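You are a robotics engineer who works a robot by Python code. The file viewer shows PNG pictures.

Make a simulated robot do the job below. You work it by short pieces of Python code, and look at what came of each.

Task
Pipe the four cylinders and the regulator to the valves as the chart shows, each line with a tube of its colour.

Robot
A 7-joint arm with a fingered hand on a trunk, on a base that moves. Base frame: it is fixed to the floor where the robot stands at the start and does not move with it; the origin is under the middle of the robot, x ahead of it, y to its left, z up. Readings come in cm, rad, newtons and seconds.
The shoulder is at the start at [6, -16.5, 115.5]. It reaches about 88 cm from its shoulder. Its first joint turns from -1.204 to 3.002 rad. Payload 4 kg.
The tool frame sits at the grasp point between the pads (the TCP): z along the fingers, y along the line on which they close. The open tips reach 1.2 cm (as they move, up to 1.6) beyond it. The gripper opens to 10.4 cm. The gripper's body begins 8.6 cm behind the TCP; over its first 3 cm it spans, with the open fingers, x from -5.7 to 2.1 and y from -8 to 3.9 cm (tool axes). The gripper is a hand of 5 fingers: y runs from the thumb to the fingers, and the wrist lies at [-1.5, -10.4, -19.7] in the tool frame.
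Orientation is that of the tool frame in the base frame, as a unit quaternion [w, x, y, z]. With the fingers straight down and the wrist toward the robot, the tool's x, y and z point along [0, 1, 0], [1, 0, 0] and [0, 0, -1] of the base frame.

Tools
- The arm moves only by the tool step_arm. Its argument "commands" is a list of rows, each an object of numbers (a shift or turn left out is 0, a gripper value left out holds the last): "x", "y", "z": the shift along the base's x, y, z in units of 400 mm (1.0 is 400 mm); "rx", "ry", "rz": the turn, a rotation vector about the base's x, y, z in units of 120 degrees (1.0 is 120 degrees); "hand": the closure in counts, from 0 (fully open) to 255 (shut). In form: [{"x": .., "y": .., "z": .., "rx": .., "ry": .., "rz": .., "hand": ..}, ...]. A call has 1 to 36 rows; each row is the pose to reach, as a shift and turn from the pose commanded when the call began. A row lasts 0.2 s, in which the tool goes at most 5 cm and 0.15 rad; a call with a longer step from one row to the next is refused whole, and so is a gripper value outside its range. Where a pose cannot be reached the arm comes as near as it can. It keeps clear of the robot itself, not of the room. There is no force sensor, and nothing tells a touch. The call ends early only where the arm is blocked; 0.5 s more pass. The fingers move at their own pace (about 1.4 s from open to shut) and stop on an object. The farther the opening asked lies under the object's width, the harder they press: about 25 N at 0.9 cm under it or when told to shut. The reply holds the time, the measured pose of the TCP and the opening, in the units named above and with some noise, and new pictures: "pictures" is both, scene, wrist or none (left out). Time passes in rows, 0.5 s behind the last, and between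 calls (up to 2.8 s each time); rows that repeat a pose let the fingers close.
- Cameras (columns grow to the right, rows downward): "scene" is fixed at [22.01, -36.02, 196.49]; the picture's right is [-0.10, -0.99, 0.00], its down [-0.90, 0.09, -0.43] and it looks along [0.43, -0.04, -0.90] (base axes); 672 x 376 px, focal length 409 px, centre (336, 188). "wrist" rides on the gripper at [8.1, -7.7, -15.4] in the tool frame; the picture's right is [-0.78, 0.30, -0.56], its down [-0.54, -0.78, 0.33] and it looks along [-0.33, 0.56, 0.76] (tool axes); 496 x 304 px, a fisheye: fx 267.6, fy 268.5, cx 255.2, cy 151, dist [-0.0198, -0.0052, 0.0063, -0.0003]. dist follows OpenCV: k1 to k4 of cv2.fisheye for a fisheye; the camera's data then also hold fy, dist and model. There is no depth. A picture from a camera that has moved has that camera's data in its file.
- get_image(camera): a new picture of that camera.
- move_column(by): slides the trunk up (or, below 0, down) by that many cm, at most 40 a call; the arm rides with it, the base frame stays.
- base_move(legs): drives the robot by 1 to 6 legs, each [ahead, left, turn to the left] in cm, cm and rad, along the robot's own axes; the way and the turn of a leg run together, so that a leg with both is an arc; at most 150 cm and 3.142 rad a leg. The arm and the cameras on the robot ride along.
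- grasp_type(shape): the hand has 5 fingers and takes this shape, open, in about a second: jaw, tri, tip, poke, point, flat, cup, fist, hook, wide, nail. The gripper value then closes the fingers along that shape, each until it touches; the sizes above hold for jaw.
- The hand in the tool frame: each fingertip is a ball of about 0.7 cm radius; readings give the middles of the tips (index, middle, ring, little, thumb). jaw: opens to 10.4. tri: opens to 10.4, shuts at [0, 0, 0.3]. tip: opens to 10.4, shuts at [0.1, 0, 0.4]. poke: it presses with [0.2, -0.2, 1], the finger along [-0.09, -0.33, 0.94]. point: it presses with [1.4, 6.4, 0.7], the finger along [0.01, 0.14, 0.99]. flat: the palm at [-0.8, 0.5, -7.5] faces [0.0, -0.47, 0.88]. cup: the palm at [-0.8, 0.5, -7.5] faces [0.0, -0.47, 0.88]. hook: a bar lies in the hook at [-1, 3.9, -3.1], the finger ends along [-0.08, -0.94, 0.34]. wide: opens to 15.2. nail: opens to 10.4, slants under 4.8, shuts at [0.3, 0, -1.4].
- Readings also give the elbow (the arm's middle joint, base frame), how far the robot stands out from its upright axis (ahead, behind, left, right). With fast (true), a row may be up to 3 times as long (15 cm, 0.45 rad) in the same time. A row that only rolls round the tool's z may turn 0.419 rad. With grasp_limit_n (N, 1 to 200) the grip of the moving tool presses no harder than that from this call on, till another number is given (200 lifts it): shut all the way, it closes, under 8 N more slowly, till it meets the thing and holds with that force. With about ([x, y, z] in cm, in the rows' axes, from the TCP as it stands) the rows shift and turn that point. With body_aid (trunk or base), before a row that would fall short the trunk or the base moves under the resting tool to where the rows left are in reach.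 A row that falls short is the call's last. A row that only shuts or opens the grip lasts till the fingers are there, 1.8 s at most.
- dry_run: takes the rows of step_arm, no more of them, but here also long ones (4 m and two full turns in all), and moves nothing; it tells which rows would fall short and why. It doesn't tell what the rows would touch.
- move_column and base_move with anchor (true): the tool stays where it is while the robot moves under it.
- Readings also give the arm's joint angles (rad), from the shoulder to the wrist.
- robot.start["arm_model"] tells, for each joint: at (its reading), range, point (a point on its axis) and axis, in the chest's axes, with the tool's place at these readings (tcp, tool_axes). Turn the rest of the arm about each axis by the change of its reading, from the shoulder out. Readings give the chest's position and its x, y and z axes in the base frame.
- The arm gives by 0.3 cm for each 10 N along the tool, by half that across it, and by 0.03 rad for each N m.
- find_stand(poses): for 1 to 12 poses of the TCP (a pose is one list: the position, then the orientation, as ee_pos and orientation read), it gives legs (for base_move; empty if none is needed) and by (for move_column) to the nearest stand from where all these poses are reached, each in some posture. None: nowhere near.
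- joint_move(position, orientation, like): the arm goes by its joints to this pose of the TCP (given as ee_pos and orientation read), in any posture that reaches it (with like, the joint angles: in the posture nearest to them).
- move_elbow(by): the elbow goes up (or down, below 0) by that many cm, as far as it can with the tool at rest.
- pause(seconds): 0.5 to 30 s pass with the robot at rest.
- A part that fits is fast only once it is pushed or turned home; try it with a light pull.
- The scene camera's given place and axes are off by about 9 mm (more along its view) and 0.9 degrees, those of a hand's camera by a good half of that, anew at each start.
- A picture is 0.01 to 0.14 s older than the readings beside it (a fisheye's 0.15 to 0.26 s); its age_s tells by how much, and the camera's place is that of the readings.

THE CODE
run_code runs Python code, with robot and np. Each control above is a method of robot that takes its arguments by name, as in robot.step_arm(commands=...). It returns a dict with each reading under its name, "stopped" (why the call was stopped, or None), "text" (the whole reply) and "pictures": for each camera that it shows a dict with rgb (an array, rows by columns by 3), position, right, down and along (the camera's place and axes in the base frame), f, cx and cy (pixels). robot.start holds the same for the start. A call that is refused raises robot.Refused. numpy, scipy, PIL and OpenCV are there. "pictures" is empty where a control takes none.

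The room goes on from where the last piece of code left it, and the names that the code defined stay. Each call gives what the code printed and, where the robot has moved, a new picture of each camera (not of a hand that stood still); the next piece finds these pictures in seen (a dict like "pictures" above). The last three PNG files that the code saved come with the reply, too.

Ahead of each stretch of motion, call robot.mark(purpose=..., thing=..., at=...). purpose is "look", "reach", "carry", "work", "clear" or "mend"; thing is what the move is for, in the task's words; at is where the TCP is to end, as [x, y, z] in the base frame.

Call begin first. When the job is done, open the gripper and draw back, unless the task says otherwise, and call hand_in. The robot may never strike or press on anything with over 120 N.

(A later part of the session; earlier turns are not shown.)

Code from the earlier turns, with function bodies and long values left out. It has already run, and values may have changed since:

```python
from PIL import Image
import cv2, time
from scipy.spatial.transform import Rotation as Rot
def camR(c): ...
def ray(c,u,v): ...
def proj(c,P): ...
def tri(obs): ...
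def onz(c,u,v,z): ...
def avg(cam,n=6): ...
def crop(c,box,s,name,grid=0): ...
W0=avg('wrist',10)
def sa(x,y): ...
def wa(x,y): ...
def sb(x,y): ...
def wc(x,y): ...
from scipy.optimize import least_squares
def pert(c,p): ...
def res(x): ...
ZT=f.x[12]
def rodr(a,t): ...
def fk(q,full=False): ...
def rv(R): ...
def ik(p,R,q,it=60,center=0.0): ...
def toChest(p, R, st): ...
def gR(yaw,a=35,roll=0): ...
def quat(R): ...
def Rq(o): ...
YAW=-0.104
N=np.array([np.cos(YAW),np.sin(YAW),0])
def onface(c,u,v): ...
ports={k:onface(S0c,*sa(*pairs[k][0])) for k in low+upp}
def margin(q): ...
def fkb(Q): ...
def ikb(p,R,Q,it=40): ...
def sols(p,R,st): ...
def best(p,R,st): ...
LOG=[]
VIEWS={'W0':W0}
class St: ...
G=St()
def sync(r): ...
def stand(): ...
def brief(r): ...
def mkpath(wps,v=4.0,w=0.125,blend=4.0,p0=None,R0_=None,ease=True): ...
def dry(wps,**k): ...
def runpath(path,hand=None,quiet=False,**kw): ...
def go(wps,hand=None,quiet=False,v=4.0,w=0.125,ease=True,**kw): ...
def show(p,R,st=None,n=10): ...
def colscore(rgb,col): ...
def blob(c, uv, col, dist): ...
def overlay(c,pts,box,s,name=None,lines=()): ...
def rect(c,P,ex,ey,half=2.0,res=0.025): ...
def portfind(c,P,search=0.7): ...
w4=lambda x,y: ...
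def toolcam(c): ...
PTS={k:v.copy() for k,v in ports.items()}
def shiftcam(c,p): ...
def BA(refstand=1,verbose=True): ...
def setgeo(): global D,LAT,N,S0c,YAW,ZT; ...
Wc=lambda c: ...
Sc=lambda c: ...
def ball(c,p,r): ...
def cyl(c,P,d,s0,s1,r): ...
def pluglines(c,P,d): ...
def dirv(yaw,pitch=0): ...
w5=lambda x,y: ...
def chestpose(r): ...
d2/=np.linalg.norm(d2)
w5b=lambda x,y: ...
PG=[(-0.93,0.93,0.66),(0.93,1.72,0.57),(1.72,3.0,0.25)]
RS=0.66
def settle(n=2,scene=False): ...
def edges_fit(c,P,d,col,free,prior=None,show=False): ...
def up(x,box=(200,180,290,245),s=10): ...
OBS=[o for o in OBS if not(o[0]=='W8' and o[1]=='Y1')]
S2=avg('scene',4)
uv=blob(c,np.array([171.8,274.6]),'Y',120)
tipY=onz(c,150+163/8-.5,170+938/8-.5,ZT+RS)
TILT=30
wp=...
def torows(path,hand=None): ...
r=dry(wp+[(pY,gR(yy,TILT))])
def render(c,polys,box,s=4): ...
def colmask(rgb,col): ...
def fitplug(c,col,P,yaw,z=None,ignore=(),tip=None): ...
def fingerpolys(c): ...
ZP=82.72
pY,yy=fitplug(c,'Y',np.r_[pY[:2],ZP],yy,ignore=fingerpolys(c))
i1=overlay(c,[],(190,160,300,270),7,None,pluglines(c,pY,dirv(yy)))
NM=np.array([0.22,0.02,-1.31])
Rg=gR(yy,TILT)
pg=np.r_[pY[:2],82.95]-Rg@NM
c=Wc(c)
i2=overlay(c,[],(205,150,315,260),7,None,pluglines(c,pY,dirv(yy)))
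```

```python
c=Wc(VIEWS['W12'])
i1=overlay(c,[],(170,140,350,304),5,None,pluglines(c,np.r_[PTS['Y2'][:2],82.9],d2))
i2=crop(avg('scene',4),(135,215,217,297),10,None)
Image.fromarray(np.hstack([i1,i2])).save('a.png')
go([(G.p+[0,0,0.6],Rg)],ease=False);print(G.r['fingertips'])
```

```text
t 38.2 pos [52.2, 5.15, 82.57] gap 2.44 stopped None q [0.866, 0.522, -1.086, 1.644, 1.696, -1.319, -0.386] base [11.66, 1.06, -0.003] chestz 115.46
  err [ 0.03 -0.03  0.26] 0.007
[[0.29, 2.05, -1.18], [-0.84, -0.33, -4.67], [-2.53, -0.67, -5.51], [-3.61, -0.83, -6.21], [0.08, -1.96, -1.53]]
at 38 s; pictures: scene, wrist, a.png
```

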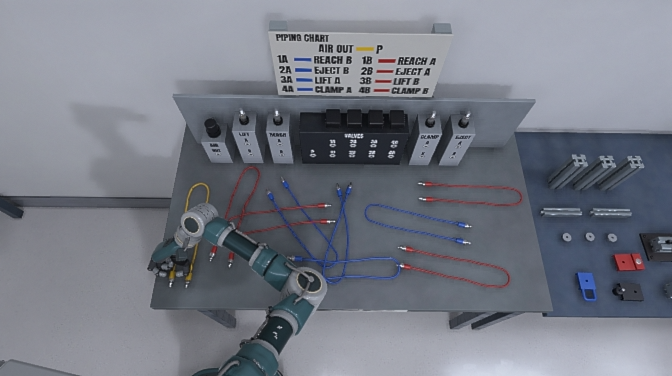

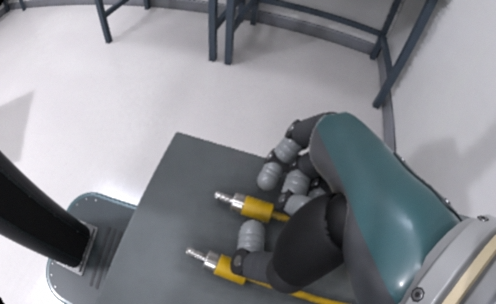

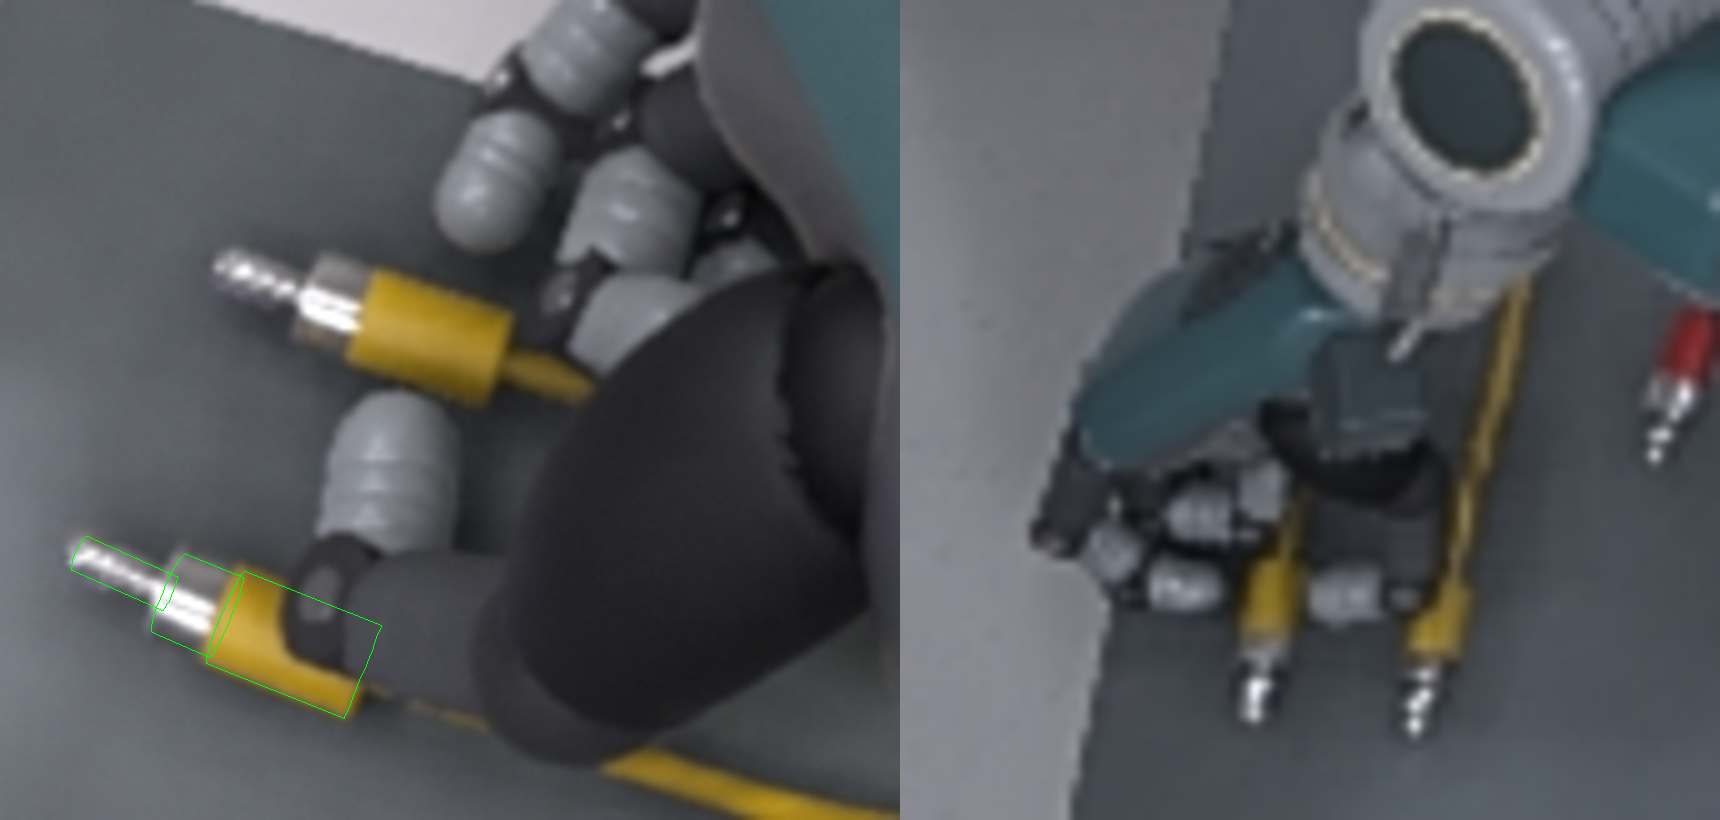

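```python
TILT=38;ROLL=6
ZP=82.7
c=Wc(VIEWS['W12']);pY,yy=fitplug(c,'Y',pY,yy,ZP);print(pY,np.degrees(yy))
Rg=gR(yy,TILT,ROLL);print('index side z',(Rg@[0,1,0])[2])
MID=np.array([0.03,-0.03,0.3]);pg=np.r_[pY[:2],82.88]-Rg@MID;print(pg)
go([(pg+[0,0,3],Rg)],v=2.5)
G.r=robot.grasp_type(shape='tip')
rows=torows([(G.p,Rg)],[182]);G.r=robot.step_arm(commands=rows);print(G.r['finger_gap'],G.r['fingertips'])
go([(pg,Rg)],v=1.0)
c=VIEWS['W13']=settle();print(G.r['ee_pos'],G.r['finger_gap'],G.r['fingertips']);c=Wc(c)
ft=np.array(G.r['fingertips']);print('tip heights',[(np.array(G.r['ee_pos'])+Rq(G.r['orientation'])@ft[i])[2].round(2) for i in (0,4)])
overlay(c,[],(195,150,315,260),7,'a.png',pluglines(c,pY,dirv(yy)))
```

```text
[52.7   5.08 82.7 ] 172.8240621574729
index side z -0.10452846326765347
[52.92  5.11 83.09]
t 39.4 pos [52.85, 5.03, 86.09] gap 2.41 stopped None q [0.956, 0.463, -1.082, 1.545, 1.794, -1.466, -0.265] base [11.66, 1.06, -0.003] chestz 115.64
  err [-0.07 -0.08 -0.  ] 0.004
2.8 [[0.01, 1.99, 0.44], [-0.84, -0.33, -4.67], [-2.53, -0.67, -5.51], [-3.69, -0.73, -6.22], [0.04, -2.19, 0.3]]
t 43.5 pos [53.04, 5.18, 83.42] gap 2.85 stopped None q [0.932, 0.456, -1.115, 1.501, 1.784, -1.431, -0.325] base [11.66, 1.06, -0.003] chestz 115.68
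  err [0.12 0.07 0.33] 0.007
[53.05, 5.2, 83.4] 2.85 [[0.01, 1.99, 0.44], [-0.84, -0.33, -4.67], [-2.53, -0.67, -5.51], [-3.69, -0.73, -6.22], [0.06, -2.28, 0.32]]
tip heights [np.float64(82.88), np.float64(83.4)]
at 44 s; pictures: scene, wrist, a.png
```

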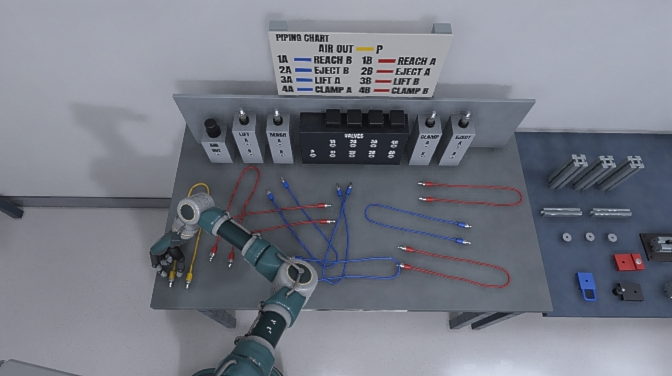

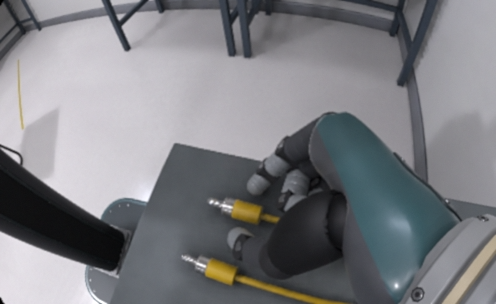

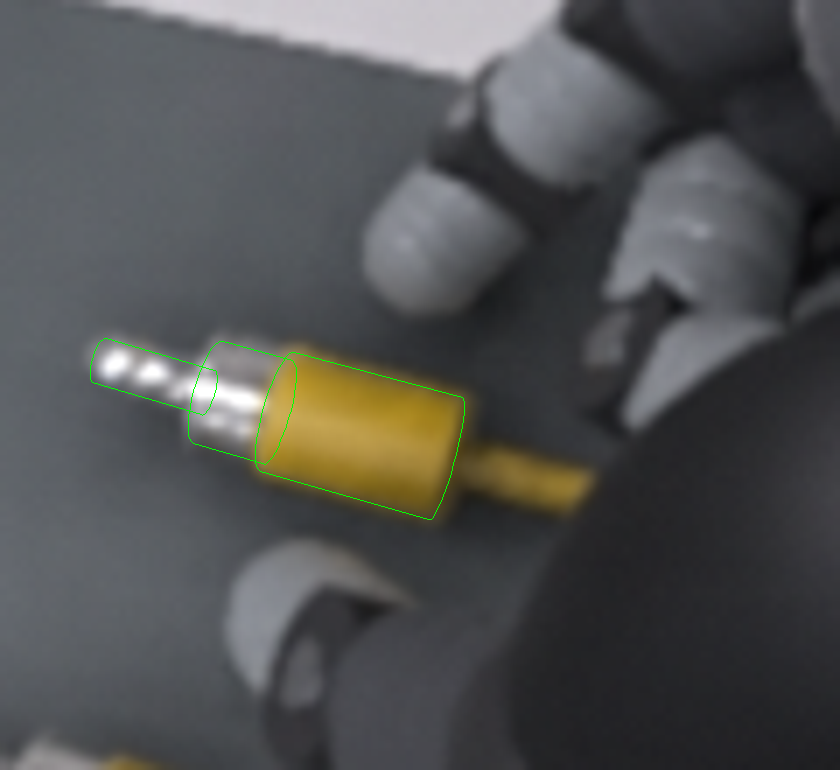

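```python
Rg=gR(yy,TILT,0);pg=np.r_[pY[:2],82.78]-Rg@np.array([0.03,-0.06,0.35]);print(pg)
go([(pg,Rg)],v=0.5,w=0.06,ease=False)
def tiph(): 
    ft=np.array(G.r['fingertips']);return [float((np.array(G.r['ee_pos'])+Rq(G.r['orientation'])@ft[i])[2].round(2)) for i in (0,4)]
print(tiph())
G.r=robot.step_arm(commands=torows([(G.p,G.R)],[255]),grasp_limit_n=14);brief(G.r)
c=VIEWS['W14']=settle();print(G.r['ee_pos'],G.r['finger_gap'],G.r['fingertips'],tiph());c=Wc(c)
overlay(c,[],(195,150,315,260),7,'a.png',pluglines(c,pY,dirv(yy)))
```

```text
[52.95  5.11 83.04]
t 45.1 pos [53.06, 5.08, 83.2] gap 3.12 stopped None q [0.885, 0.476, -1.072, 1.503, 1.82, -1.401, -0.415] base [11.66, 1.06, -0.003] chestz 115.66
  err [ 0.11 -0.03  0.16] 0.004
[82.84, 82.98]
t 46.6 pos [53.04, 5.08, 83.2] gap 0.98 stopped None q [0.885, 0.476, -1.072, 1.503, 1.822, -1.401, -0.415] base [11.66, 1.06, -0.003] chestz 115.66
[53.03, 5.08, 83.19] 1.11 [[0.1, 0.95, 0.43], [-0.77, -0.35, -5.46], [-2.52, -0.76, -6.18], [-3.65, -0.77, -6.67], [-0.05, -1.38, 0.28]] [82.92, 82.94]
at 47 s; pictures: scene, wrist, a.png
```

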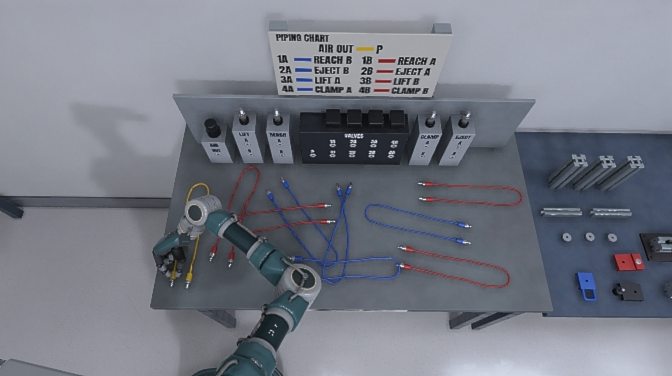

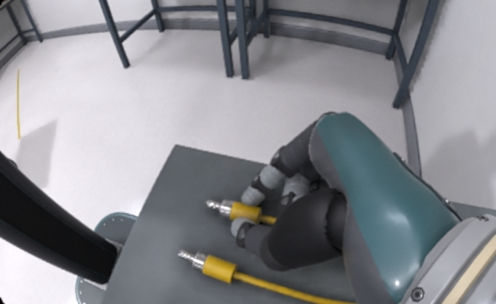

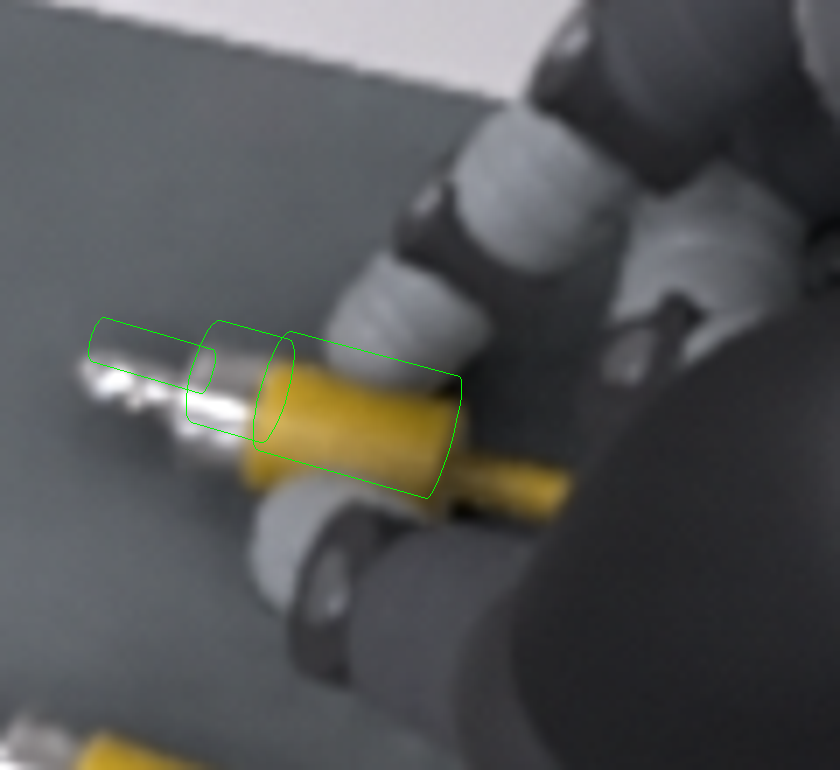

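```python
robot.mark(purpose="carry",thing="yellow tube, first end, to port P",at=(ports['P']-2*N).tolist())
go([(G.p+[0,0,3],Rg,1.5),(np.array([57,-3,92.]),gR(np.radians(125),TILT))],v=3,w=0.11)
c=VIEWS['W15']=settle();print(G.r['ee_pos'],G.r['finger_gap'],G.r['fingertips'])
Image.fromarray(np.hstack([crop(VIEWS['W14'],(190,160,300,260),7,None),crop(c,(190,160,300,260),7,None)])).save('a.png')
```

```text
t 50.1 pos [56.99, -3.17, 91.95] gap 1.11 stopped None q [0.806, 0.949, -0.892, 1.986, 1.616, -0.953, 0.37] base [11.66, 1.06, -0.003] chestz 115.54
  err [-0.01 -0.17 -0.05] 0.007
[56.98, -3.16, 91.94] 1.11 [[0.1, 0.95, 0.43], [-0.79, -0.23, -5.93], [-2.44, -0.54, -6.64], [-3.7, -0.66, -7.12], [-0.05, -1.38, 0.28]]
at 51 s; pictures: scene, wrist, a.png
```

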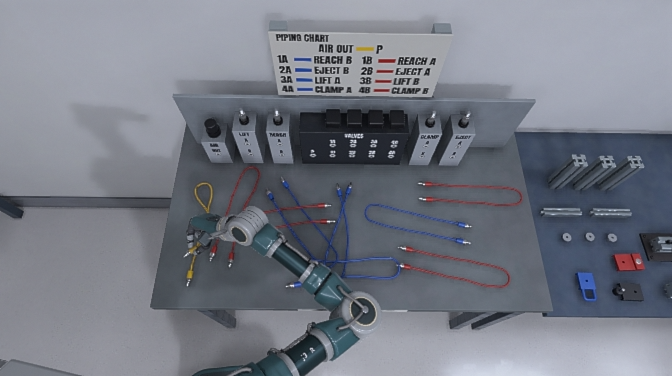

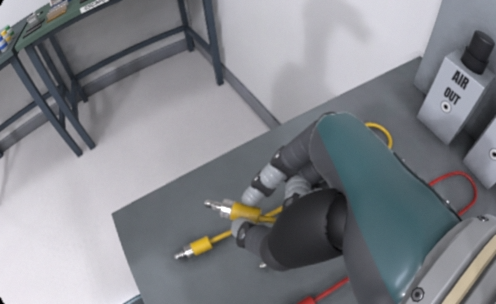

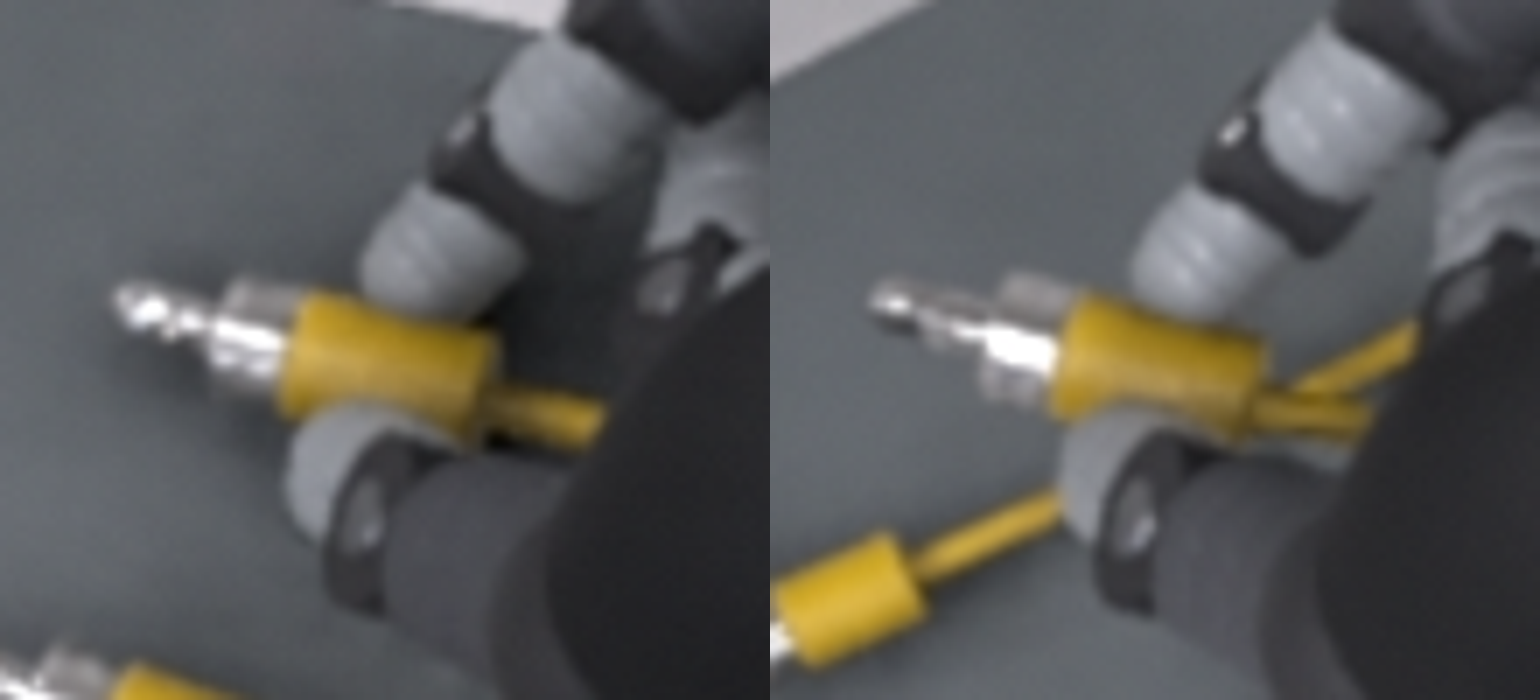

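```python
pre=ports['P']-7.5*N+[0,0,0.6]
wp=[(np.array([67,-24,94.]),gR(np.radians(45),TILT)),(pre,gR(YAW,TILT))]
r=dry(wp+[(ports['P']-1.7*N,gR(YAW,TILT))])
if 'every row' in r['text']:
    go(wp,v=3,w=0.11)
    c=VIEWS['W16']=settle();print(G.r['ee_pos'],G.r['finger_gap'],G.r['fingertips'])
    Image.fromarray(np.hstack([crop(VIEWS['W14'],(190,160,300,260),7,None),crop(c,(140,160,300,260),7,None)])).save('a.png')
```

```text
22 rows: every row is in reach
fingertips at the last pose, as now bent (base frame): [[83.3, -37.0, 87.3], [78.9, -35.5, 91.7], [77.1, -35.0, 91.2], [75.9, -34.8, 90.8], [83.4, -34.7, 87.3]]
t 55.7 pos [77.19, -35.77, 87.91] gap 1.01 stopped None q [0.771, 0.766, -0.745, 1.583, 0.131, -1.639, 2.307] base [11.66, 1.06, -0.003] chestz 115.52
  err [-0.12 -0.25 -0.22] 0.005
[77.17, -35.58, 88.17] 0.0 [[0.17, 0.49, 0.37], [-0.82, -0.39, -4.7], [-2.46, -0.75, -5.67], [-3.63, -0.83, -6.14], [0.04, -0.87, 0.29]]
at 57 s; pictures: scene, wrist, a.png
```

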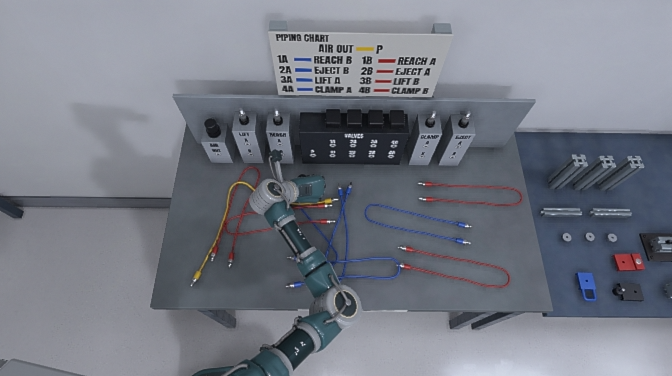

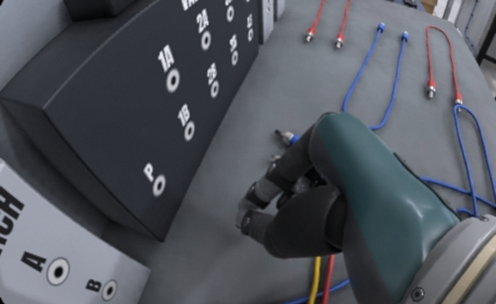

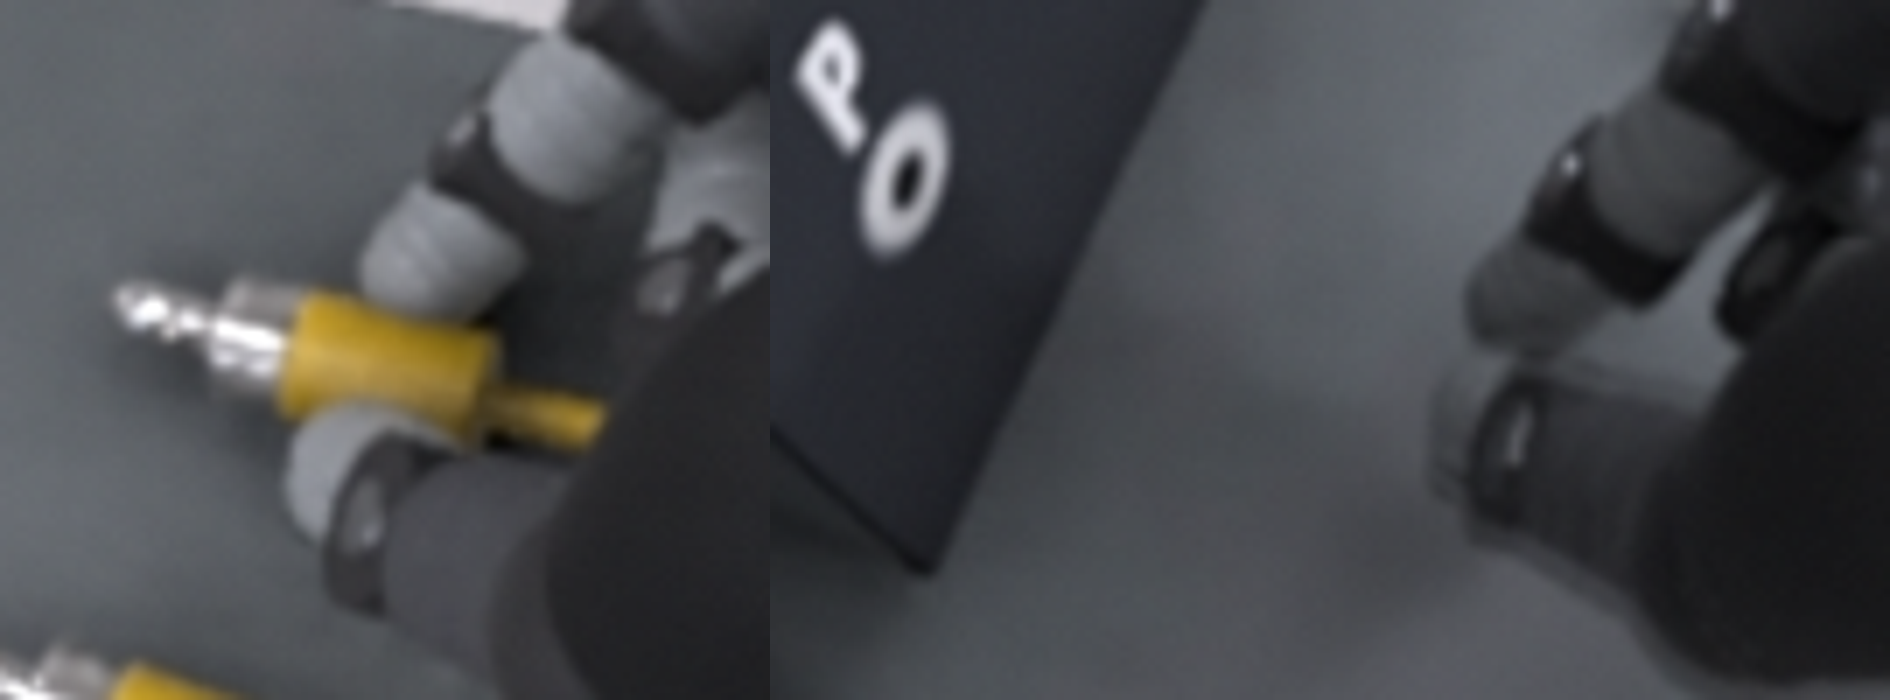

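```python
S3=avg('scene',4);crop(S3,(170,150,380,300),7,'a.png')
print(LOG[-1]['text'])
crop(VIEWS['W16'],(200,100,400,304),5,'b.png')
```

```text
t: 55.7
ee_pos: [77.19, -35.77, 87.91]
orientation: [0.014, 0.945, -0.047, 0.324]
finger_gap: 1.01
shape: tip
fingertips: [[0.06, 0.8, 0.28], [-0.79, -0.23, -5.93], [-2.53, -0.35, -6.6], [-3.7, -0.66, -7.12], [0.09, -1.36, 0.13]]
joint angles: [0.771, 0.766, -0.745, 1.583, 0.131, -1.639, 2.307]
elbow: [36.36, -38.21, 98.13]
joints allow a turn about the tool's z of: [1.571, -6.283]
trunk travel left (down, up): [-65.0, 26.0]
robot x, y, heading: [11.66, 1.06, -0.003]
stands out: [67.0, 24.0, 24.0, 47.5]
chest position: [12.06, 0.52, 115.52]
chest axes: [[1.0, -0.002, -0.0026], [0.002, 1.0, 0.0031], [0.0026, -0.0031, 1.0]]
at 60 s; pictures: a.png, b.png
```

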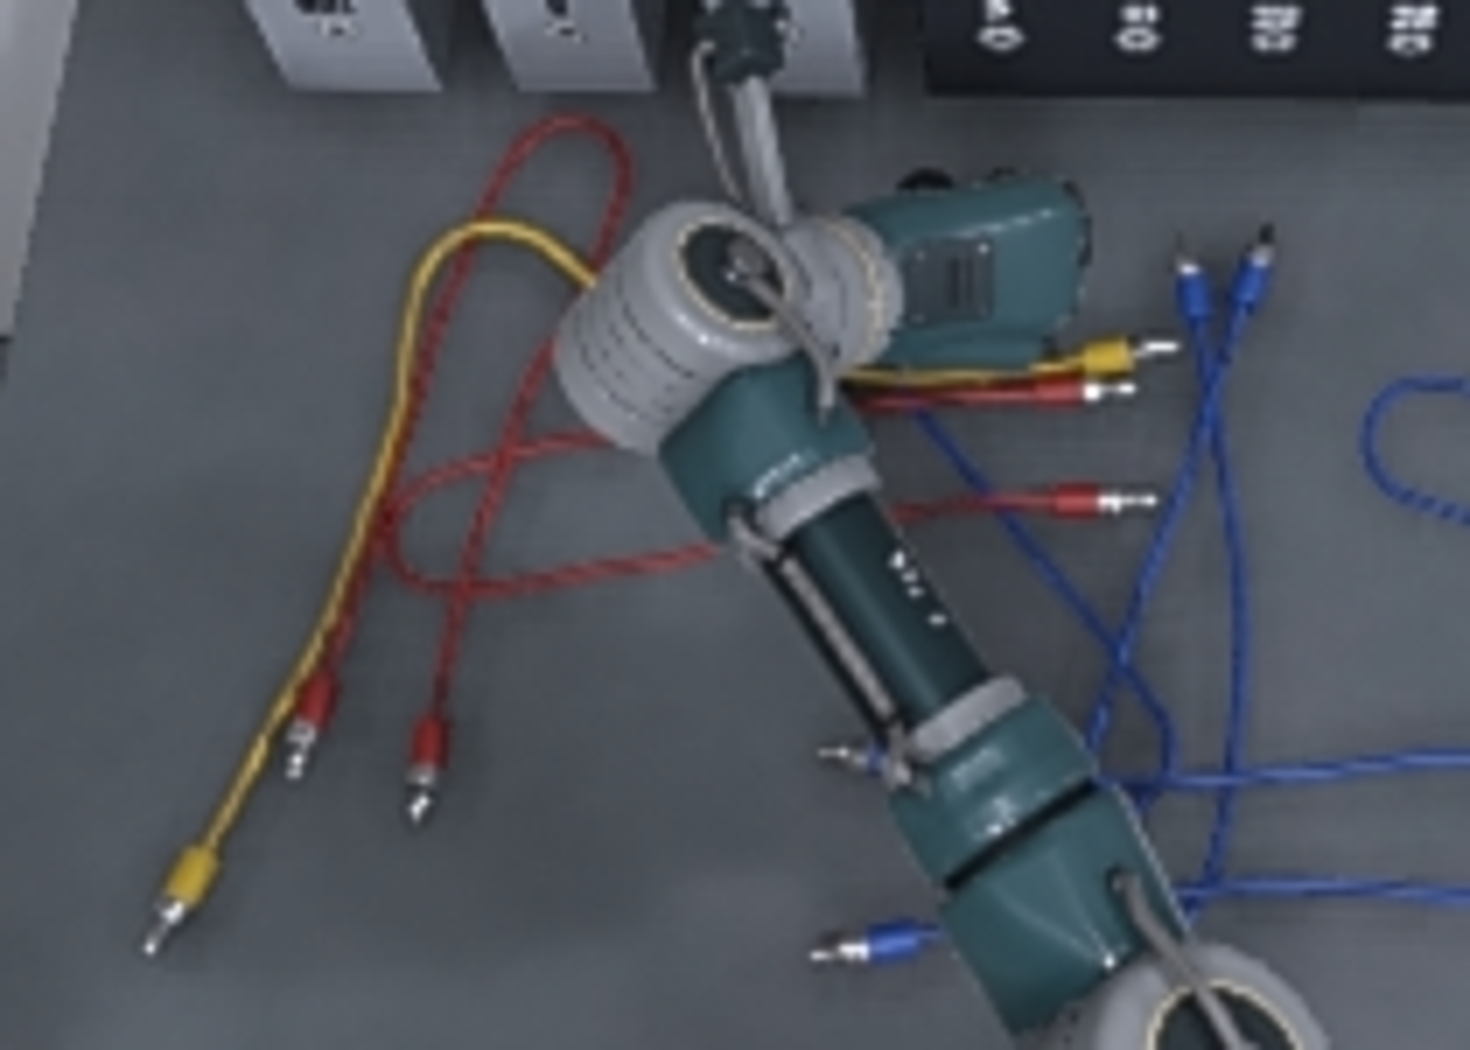

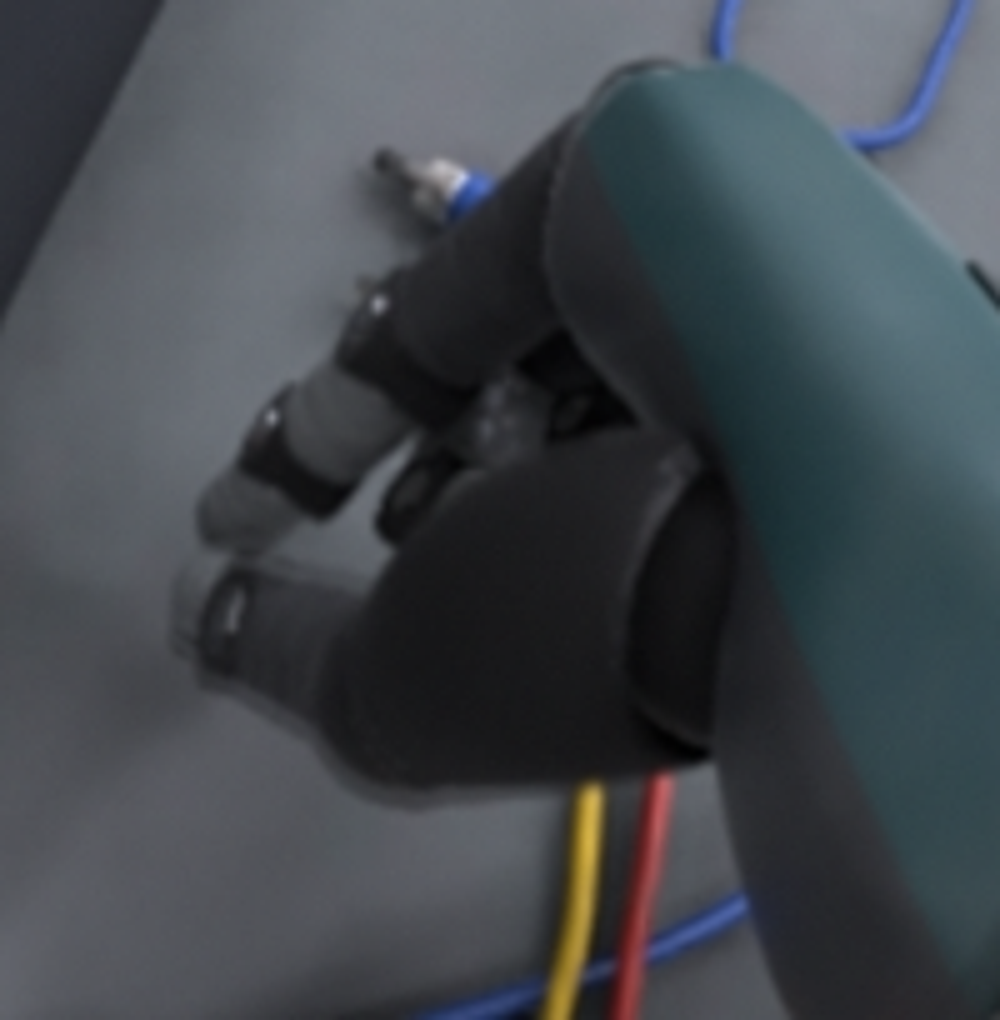

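```python
def sceneplug(S,uvs,uvt,col):
    c=Sc(S);b=blob(c,np.array(uvs,float),col,120)
    if b is None or np.linalg.norm(b-uvs)>1.5:b=np.array(uvs,float)
    A=onz(c,*b,83.0);B=onz(c,*uvt,83.0);return np.r_[A[:2],ZP],np.arctan2(*(B-A)[[1,0]])
ZP=82.85
cp=lambda box,s:(lambda x,y:np.array([box[0]+x/s-.5,box[1]+y/s-.5]))
q=cp((170,150),7);pY,yy=sceneplug(S3,q(193,875),q(148,948),'Y');print(pY,np.degrees(yy))
def grasppose(P,yaw,z=82.78,tilt=None):
    R=gR(yaw,tilt or TILT,0);return np.r_[P[:2],z]-R@np.array([0.03,-0.1,0.35]),R
pg,Rg=grasppose(pY,yy)
robot.mark(purpose="mend",thing="yellow tube, its free end, after the other end slipped",at=pg.tolist())
wp=[(np.array([68,-24,93.]),gR(np.radians(45),TILT)),(pg+[2,-3,7],gR(yy-0.25,TILT)),(pg+[0,0,2.2],Rg,2.5)]
r=dry(wp+[(pg,Rg)])
if 'every row' in r['text']:
    go(wp,hand=182)
    c=VIEWS['W17']=settle();c=Wc(c);pY,yy=fitplug(c,'Y',pY,yy,ignore=fingerpolys(c));print(pY,np.degrees(yy))
    overlay(c,[],(190,150,320,270),6,'a.png',pluglines(c,pY,dirv(yy)))
```

```text
[52.   -1.82 82.85] 149.98710356727912
25 rows: every row is in reach
fingertips at the last pose, as now bent (base frame): [[52.0, -1.5, 82.8], [55.1, -4.0, 86.2], [56.6, -5.2, 85.9], [57.6, -5.9, 85.7], [51.8, -2.5, 82.5]]
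t 65.8 pos [52.34, -1.69, 85.28] gap 3.07 stopped None q [0.768, 0.822, -0.976, 1.824, 1.806, -1.134, -0.147] base [11.66, 1.06, -0.003] chestz 115.39
  err [0.09 0.16 0.04] 0.003
[52.12 -1.81 82.85] 150.54639141755902
at 66 s; pictures: scene, wrist, a.png
```

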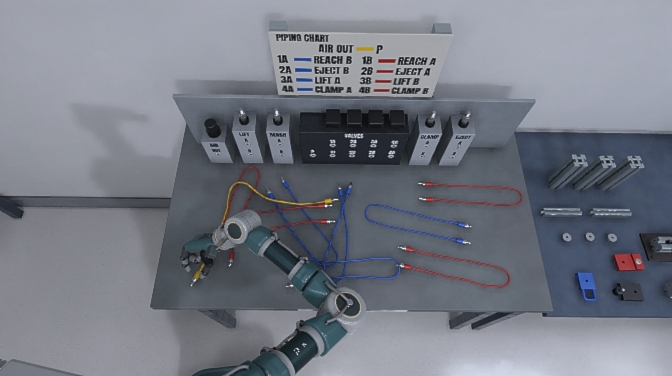

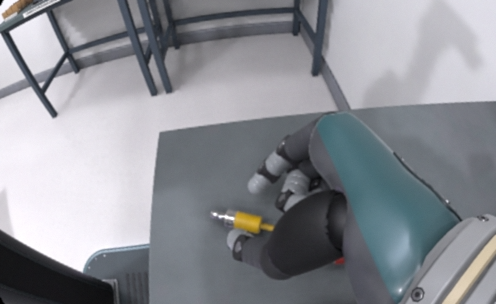

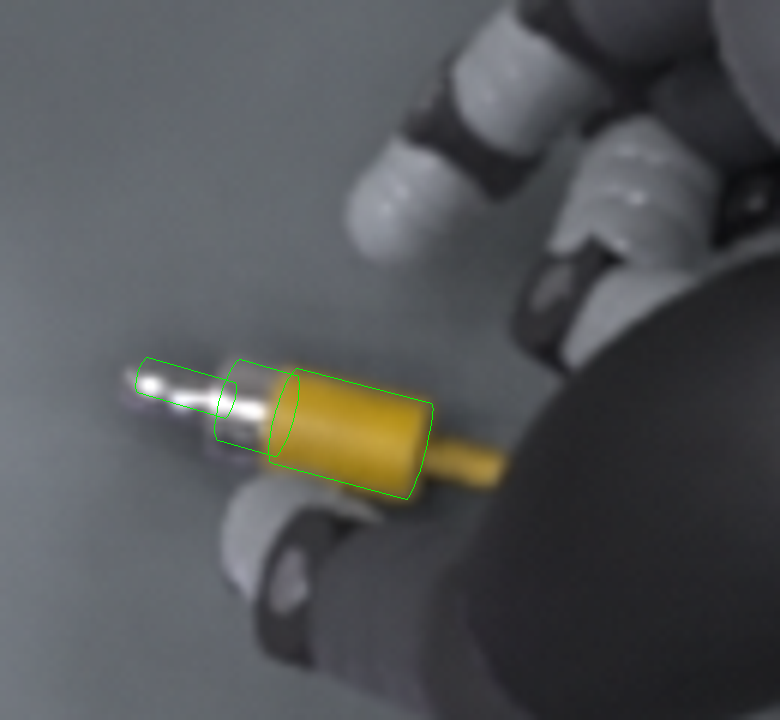

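```python
PG=[(-0.97,0.97,0.69),(0.97,1.78,0.6),(1.78,3.12,0.27)]
yy+=0.02
pg,Rg=grasppose(pY,yy)
go([(pg,Rg)],v=1.0);print(tiph())
G.r=robot.step_arm(commands=torows([(G.p,G.R)],[255]),grasp_limit_n=6);brief(G.r);print(G.r['fingertips'])
c=VIEWS['W18']=settle();print(G.r['ee_pos'],G.r['finger_gap'],G.r['fingertips'],tiph());c=Wc(c)
overlay(c,[],(195,150,315,260),7,'a.png',pluglines(c,pY,dirv(yy)))
```

```text
t 67.3 pos [52.39, -1.75, 83.18] gap 3.13 stopped None q [0.738, 0.796, -0.986, 1.77, 1.808, -1.136, -0.216] base [11.66, 1.06, -0.003] chestz 115.39
  err [0.02 0.08 0.14] 0.009
[82.88, 82.97]
t 68.0 pos [52.42, -1.75, 83.19] gap 2.27 stopped None q [0.742, 0.794, -0.986, 1.766, 1.808, -1.141, -0.22] base [11.66, 1.06, -0.003] chestz 115.38
[[0.04, 1.8, 0.41], [-0.82, -0.39, -4.7], [-2.46, -0.75, -5.67], [-3.63, -0.83, -6.14], [0.2, -1.79, 0.29]]
[52.44, -1.75, 83.23] 0.83 [[0.08, 1.41, 0.54], [-0.82, -0.39, -4.7], [-2.46, -0.75, -5.67], [-3.63, -0.83, -6.14], [0.14, -1.34, 0.41]] [82.86, 83.0]
at 69 s; pictures: scene, wrist, a.png
```

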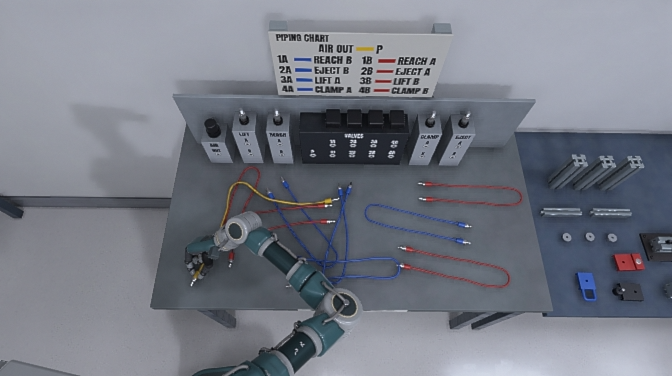

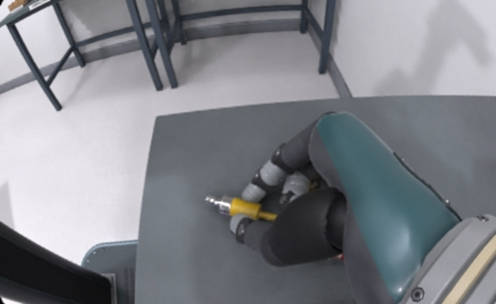

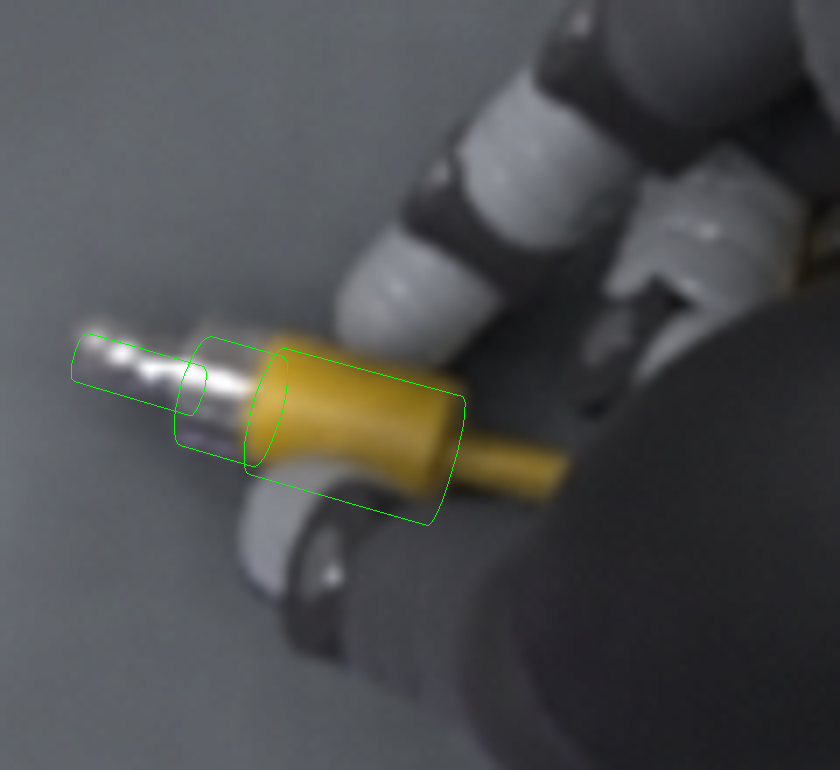

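```python
robot.mark(purpose="carry",thing="yellow tube, first end, to AIR OUT",at=(ports['AIR']-2*N).tolist())
go([(G.p+[0,0,0.1],Rg,0.05),(G.p+[0,0,3],Rg,1.2),(np.array([60,-6,92.]),gR(np.radians(85),TILT))],v=3,w=0.11);print(G.r['fingertips'])
c=VIEWS['W19']=settle(1);print(G.r['ee_pos'],G.r['finger_gap'],G.r['fingertips'])
Image.fromarray(np.hstack([crop(VIEWS['W18'],(190,160,300,260),7,None),crop(c,(190,160,300,260),7,None)])).save('a.png')
```

```text
t 73.2 pos [59.87, -6.12, 92.03] gap 0.8 stopped None q [0.661, 1.038, -0.84, 2.26, 0.778, -0.948, 1.436] base [11.66, 1.06, -0.003] chestz 115.58
  err [-0.13 -0.12  0.03] 0.003
[[0.07, 1.15, 0.4], [-0.79, -0.42, -5.42], [-2.55, -0.58, -6.1], [-3.55, -0.63, -6.56], [0.11, -1.17, 0.28]]
[59.86, -6.15, 92.07] 0.8 [[0.07, 1.15, 0.4], [-0.79, -0.42, -5.42], [-2.55, -0.58, -6.1], [-3.55, -0.63, -6.56], [0.11, -1.17, 0.28]]
at 74 s; pictures: scene, wrist, a.png
```

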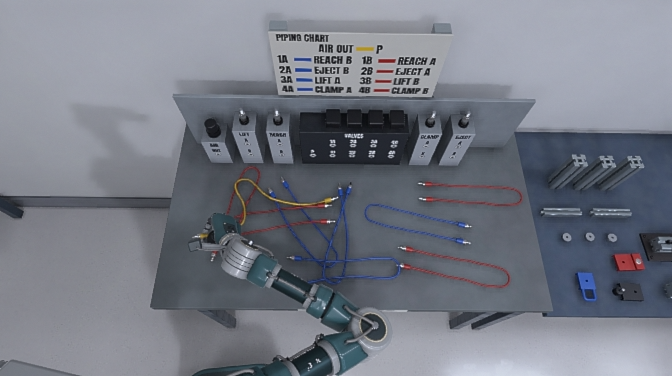

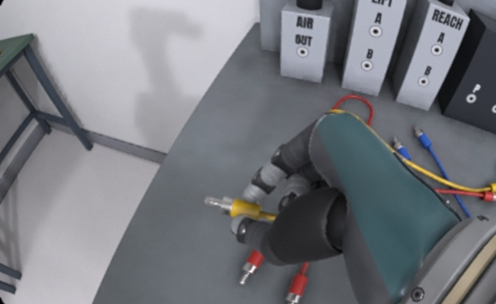

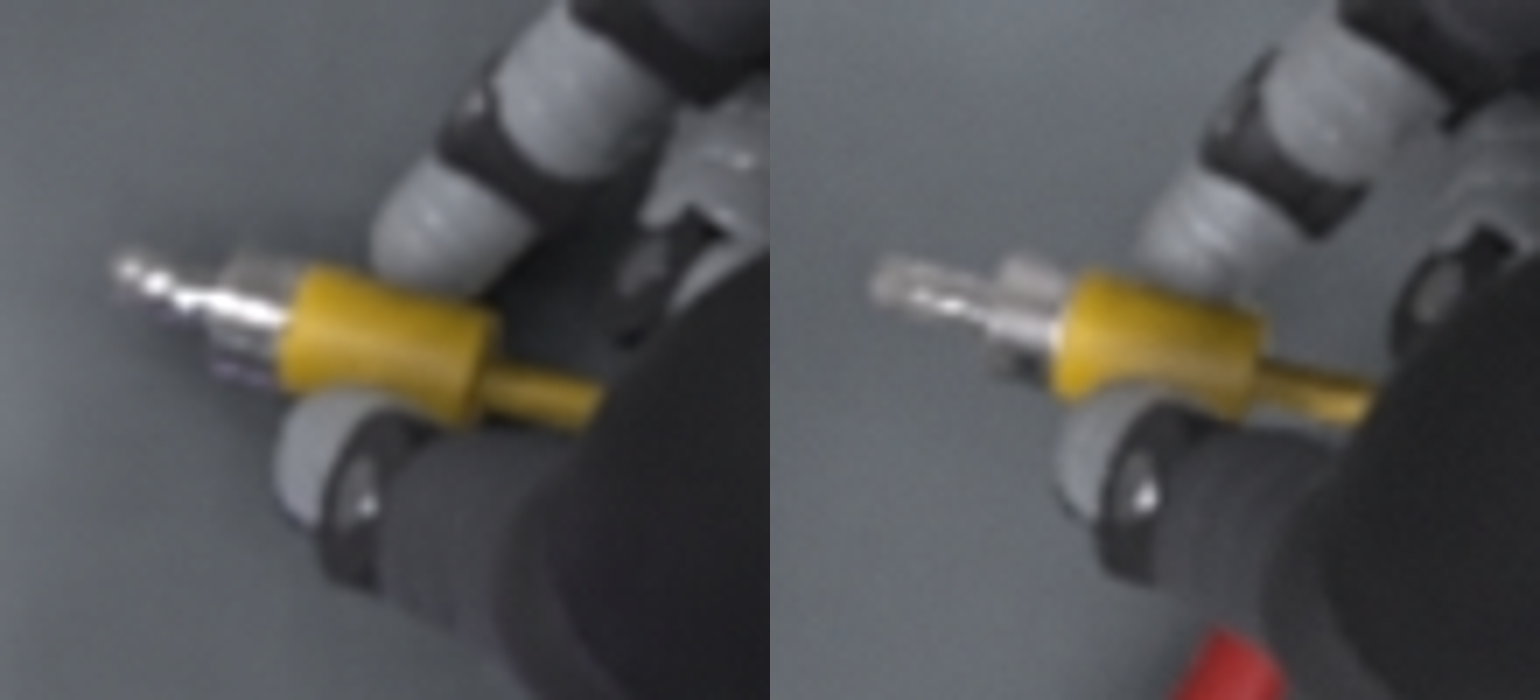

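```python
VIEWS['W19']=dict(VIEWS['W19'],rgb=avg('wrist',5)['rgb'])
for vn,ks in [('W19',['AIR','LA','LB','RA','RB','P']),('W15',['AIR']),('W16',['RA','RB','P','1A','1B','2A','2B','3A','3B'])]:
    c=Wc(VIEWS[vn])
    for k in ks:
        uv,sc,dd=portfind(c,ports[k],0.5);print(vn,k,round(sc),np.array(dd));OBS.append((vn,k,uv,.2))
ff=BA()
for k in ['AIR','LB','RB','P','1B','4B','CB','EB','LA']:print(k,ports[k])
def axesT(tilt):
    a=np.radians(tilt);return np.array([np.cos(a),0,np.sin(a)]),np.array([0,1.,0]),np.array([np.sin(a),0,-np.cos(a)])
def inhand(c,col,h=-0.2,pitch=0.,tip=None,tilt=None,h_sig=0.08,p_sig=0.035,y_sig=None):
    # plug pose in the tool frame: forward, right, up of the sleeve's middle; yaw (to the right), pitch (up)
    tc=Wc(toolcam(c));dT,yT,uT=axesT(tilt or TILT);ft=np.array(G.r['fingertips'])
    box=np.array([195,180,285,240]);sc=colmask(c['rgb'][box[1]:box[3],box[0]:box[2]],col)
    bg=np.median(sc);sc=np.clip((sc-bg)/(0.9*(np.percentile(sc,96.5)-bg)),0,1)
    ig=[cv2.convexHull(np.r_[ball(tc,ft[4],.92),ball(tc,ft[4]+[0,-1.5,-1.5],1.2)].astype(np.float32))[:,0],ball(tc,ft[0],.8),np.array([[268,180],[290,180],[290,245],[259,245]],float)]
    wgt=1-np.clip(2*render(tc,ig,box),0,1)
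    def pose(x): return x[0]*dT+x[1]*yT+x[2]*uT,np.cos(x[4])*(np.cos(x[3])*dT+np.sin(x[3])*yT)+np.sin(x[4])*uT
    def res(x):
        Q,d=pose(x);m=render(tc,[cyl(tc,Q,d,*PG[0]),cyl(tc,Q,d,-1.8,-0.9,0.23)],box)
        r=np.r_[((m-sc)*wgt).ravel(),(x[2]-h)/h_sig,(x[4]-pitch)/p_sig]
        if tip is not None:r=np.r_[r,3*(proj(tc,Q+PG[2][1]*d)-tip)]
        return r
    x0=np.array([0.25,-0.05,h,0,pitch]);o=least_squares(lambda u:res(x0+u-1),np.ones(5),diff_step=0.02,max_nfev=40);x=x0+o.x-1
    Q,d=pose(x);print('in hand fwd,right,up',x[:3],'yaw,pitch deg',np.degrees(x[3:]),'cost',round(o.cost,1));return Q,d
def showhand(c,Q,d,box=(195,180,285,240),s=10,pts=()):
    tc=Wc(toolcam(c));return np.hstack([overlay(tc|{'rgb':c['rgb']},pts,box,s,None,pluglines(tc,Q,d)),crop(c,box,s,None)])
Q0,d0=inhand(VIEWS['W18'],'Y');Q,d=inhand(VIEWS['W19'],'Y')
Image.fromarray(np.vstack([showhand(VIEWS['W18'],Q0,d0),showhand(VIEWS['W19'],Q,d)])).save('a.png')
```

```text
W19 AIR 75 [-0.08  0.1 ]
W19 LA 86 [-0.08  0.12]
W19 LB 77 [-0.08  0.12]
W19 RA 83 [-0.08  0.12]
W19 RB 74 [-0.08  0.12]
W19 P 65 [-0.1   0.12]
W15 AIR 74 [0.08 0.  ]
W16 RA 99 [ 0.  -0.1]
W16 RB 70 [ 0.   -0.12]
W16 P 76 [-0.03 -0.1 ]
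W16 1A 88 [ 0.   -0.05]
W16 1B 71 [-0.03 -0.08]
W16 2A 74 [ 0.   -0.05]
W16 2B 55 [ 0.   -0.05]
W16 3A 53 [ 0.05 -0.03]
W16 3B 34 [ 0.   -0.05]
cost 30.5 n 213
scene [0.11, 0.405, -0.049, -0.002, 0.008, -0.017] +- [0.437, 0.495, 0.187, 0.004, 0.004, 0.002]
wrist [0.481, -0.566, 0.038, 0.0, -0.003, -0.002] +- [0.052, 0.115, 0.145, 0.002, 0.001, 0.001]
geo [82.362, 87.562, 93.533, -0.098, 87.928] +- [0.213, 0.199, 0.192, 0.002, 0.065]
stands [0.016, -0.039, 0.002] +- [0.116, 0.13, 0.002]
views {'W5b': [0.019, -0.007, -0.005, 0.0, 0.001, -0.001], 'W6': [-0.004, -0.008, 0.004, 0.0, -0.0, 0.0], 'W7': [0.006, 0.012, 0.0, -0.001, 0.0, -0.0], 'W8': [-0.022, 0.004, -0.004, -0.0, -0.001, 0.0]}
AIR [87.61 -7.48 87.56]
LB [ 86.64 -17.37  87.56]
RB [ 85.72 -26.8   87.56]
P [ 84.79 -36.23  87.56]
1B [ 84.21 -42.19  87.56]
4B [ 82.44 -59.99  87.56]
CB [ 81.52 -69.45  87.56]
EB [ 80.59 -78.84  87.56]
LA [ 86.64 -17.39  93.53]
in hand fwd,right,up [ 0.27 -0.16 -0.21] yaw,pitch deg [1.43 0.15] cost 1.5
in hand fwd,right,up [ 0.25 -0.2  -0.23] yaw,pitch deg [-3.14  1.56] cost 3.3
at 74 s; pictures: a.png
```

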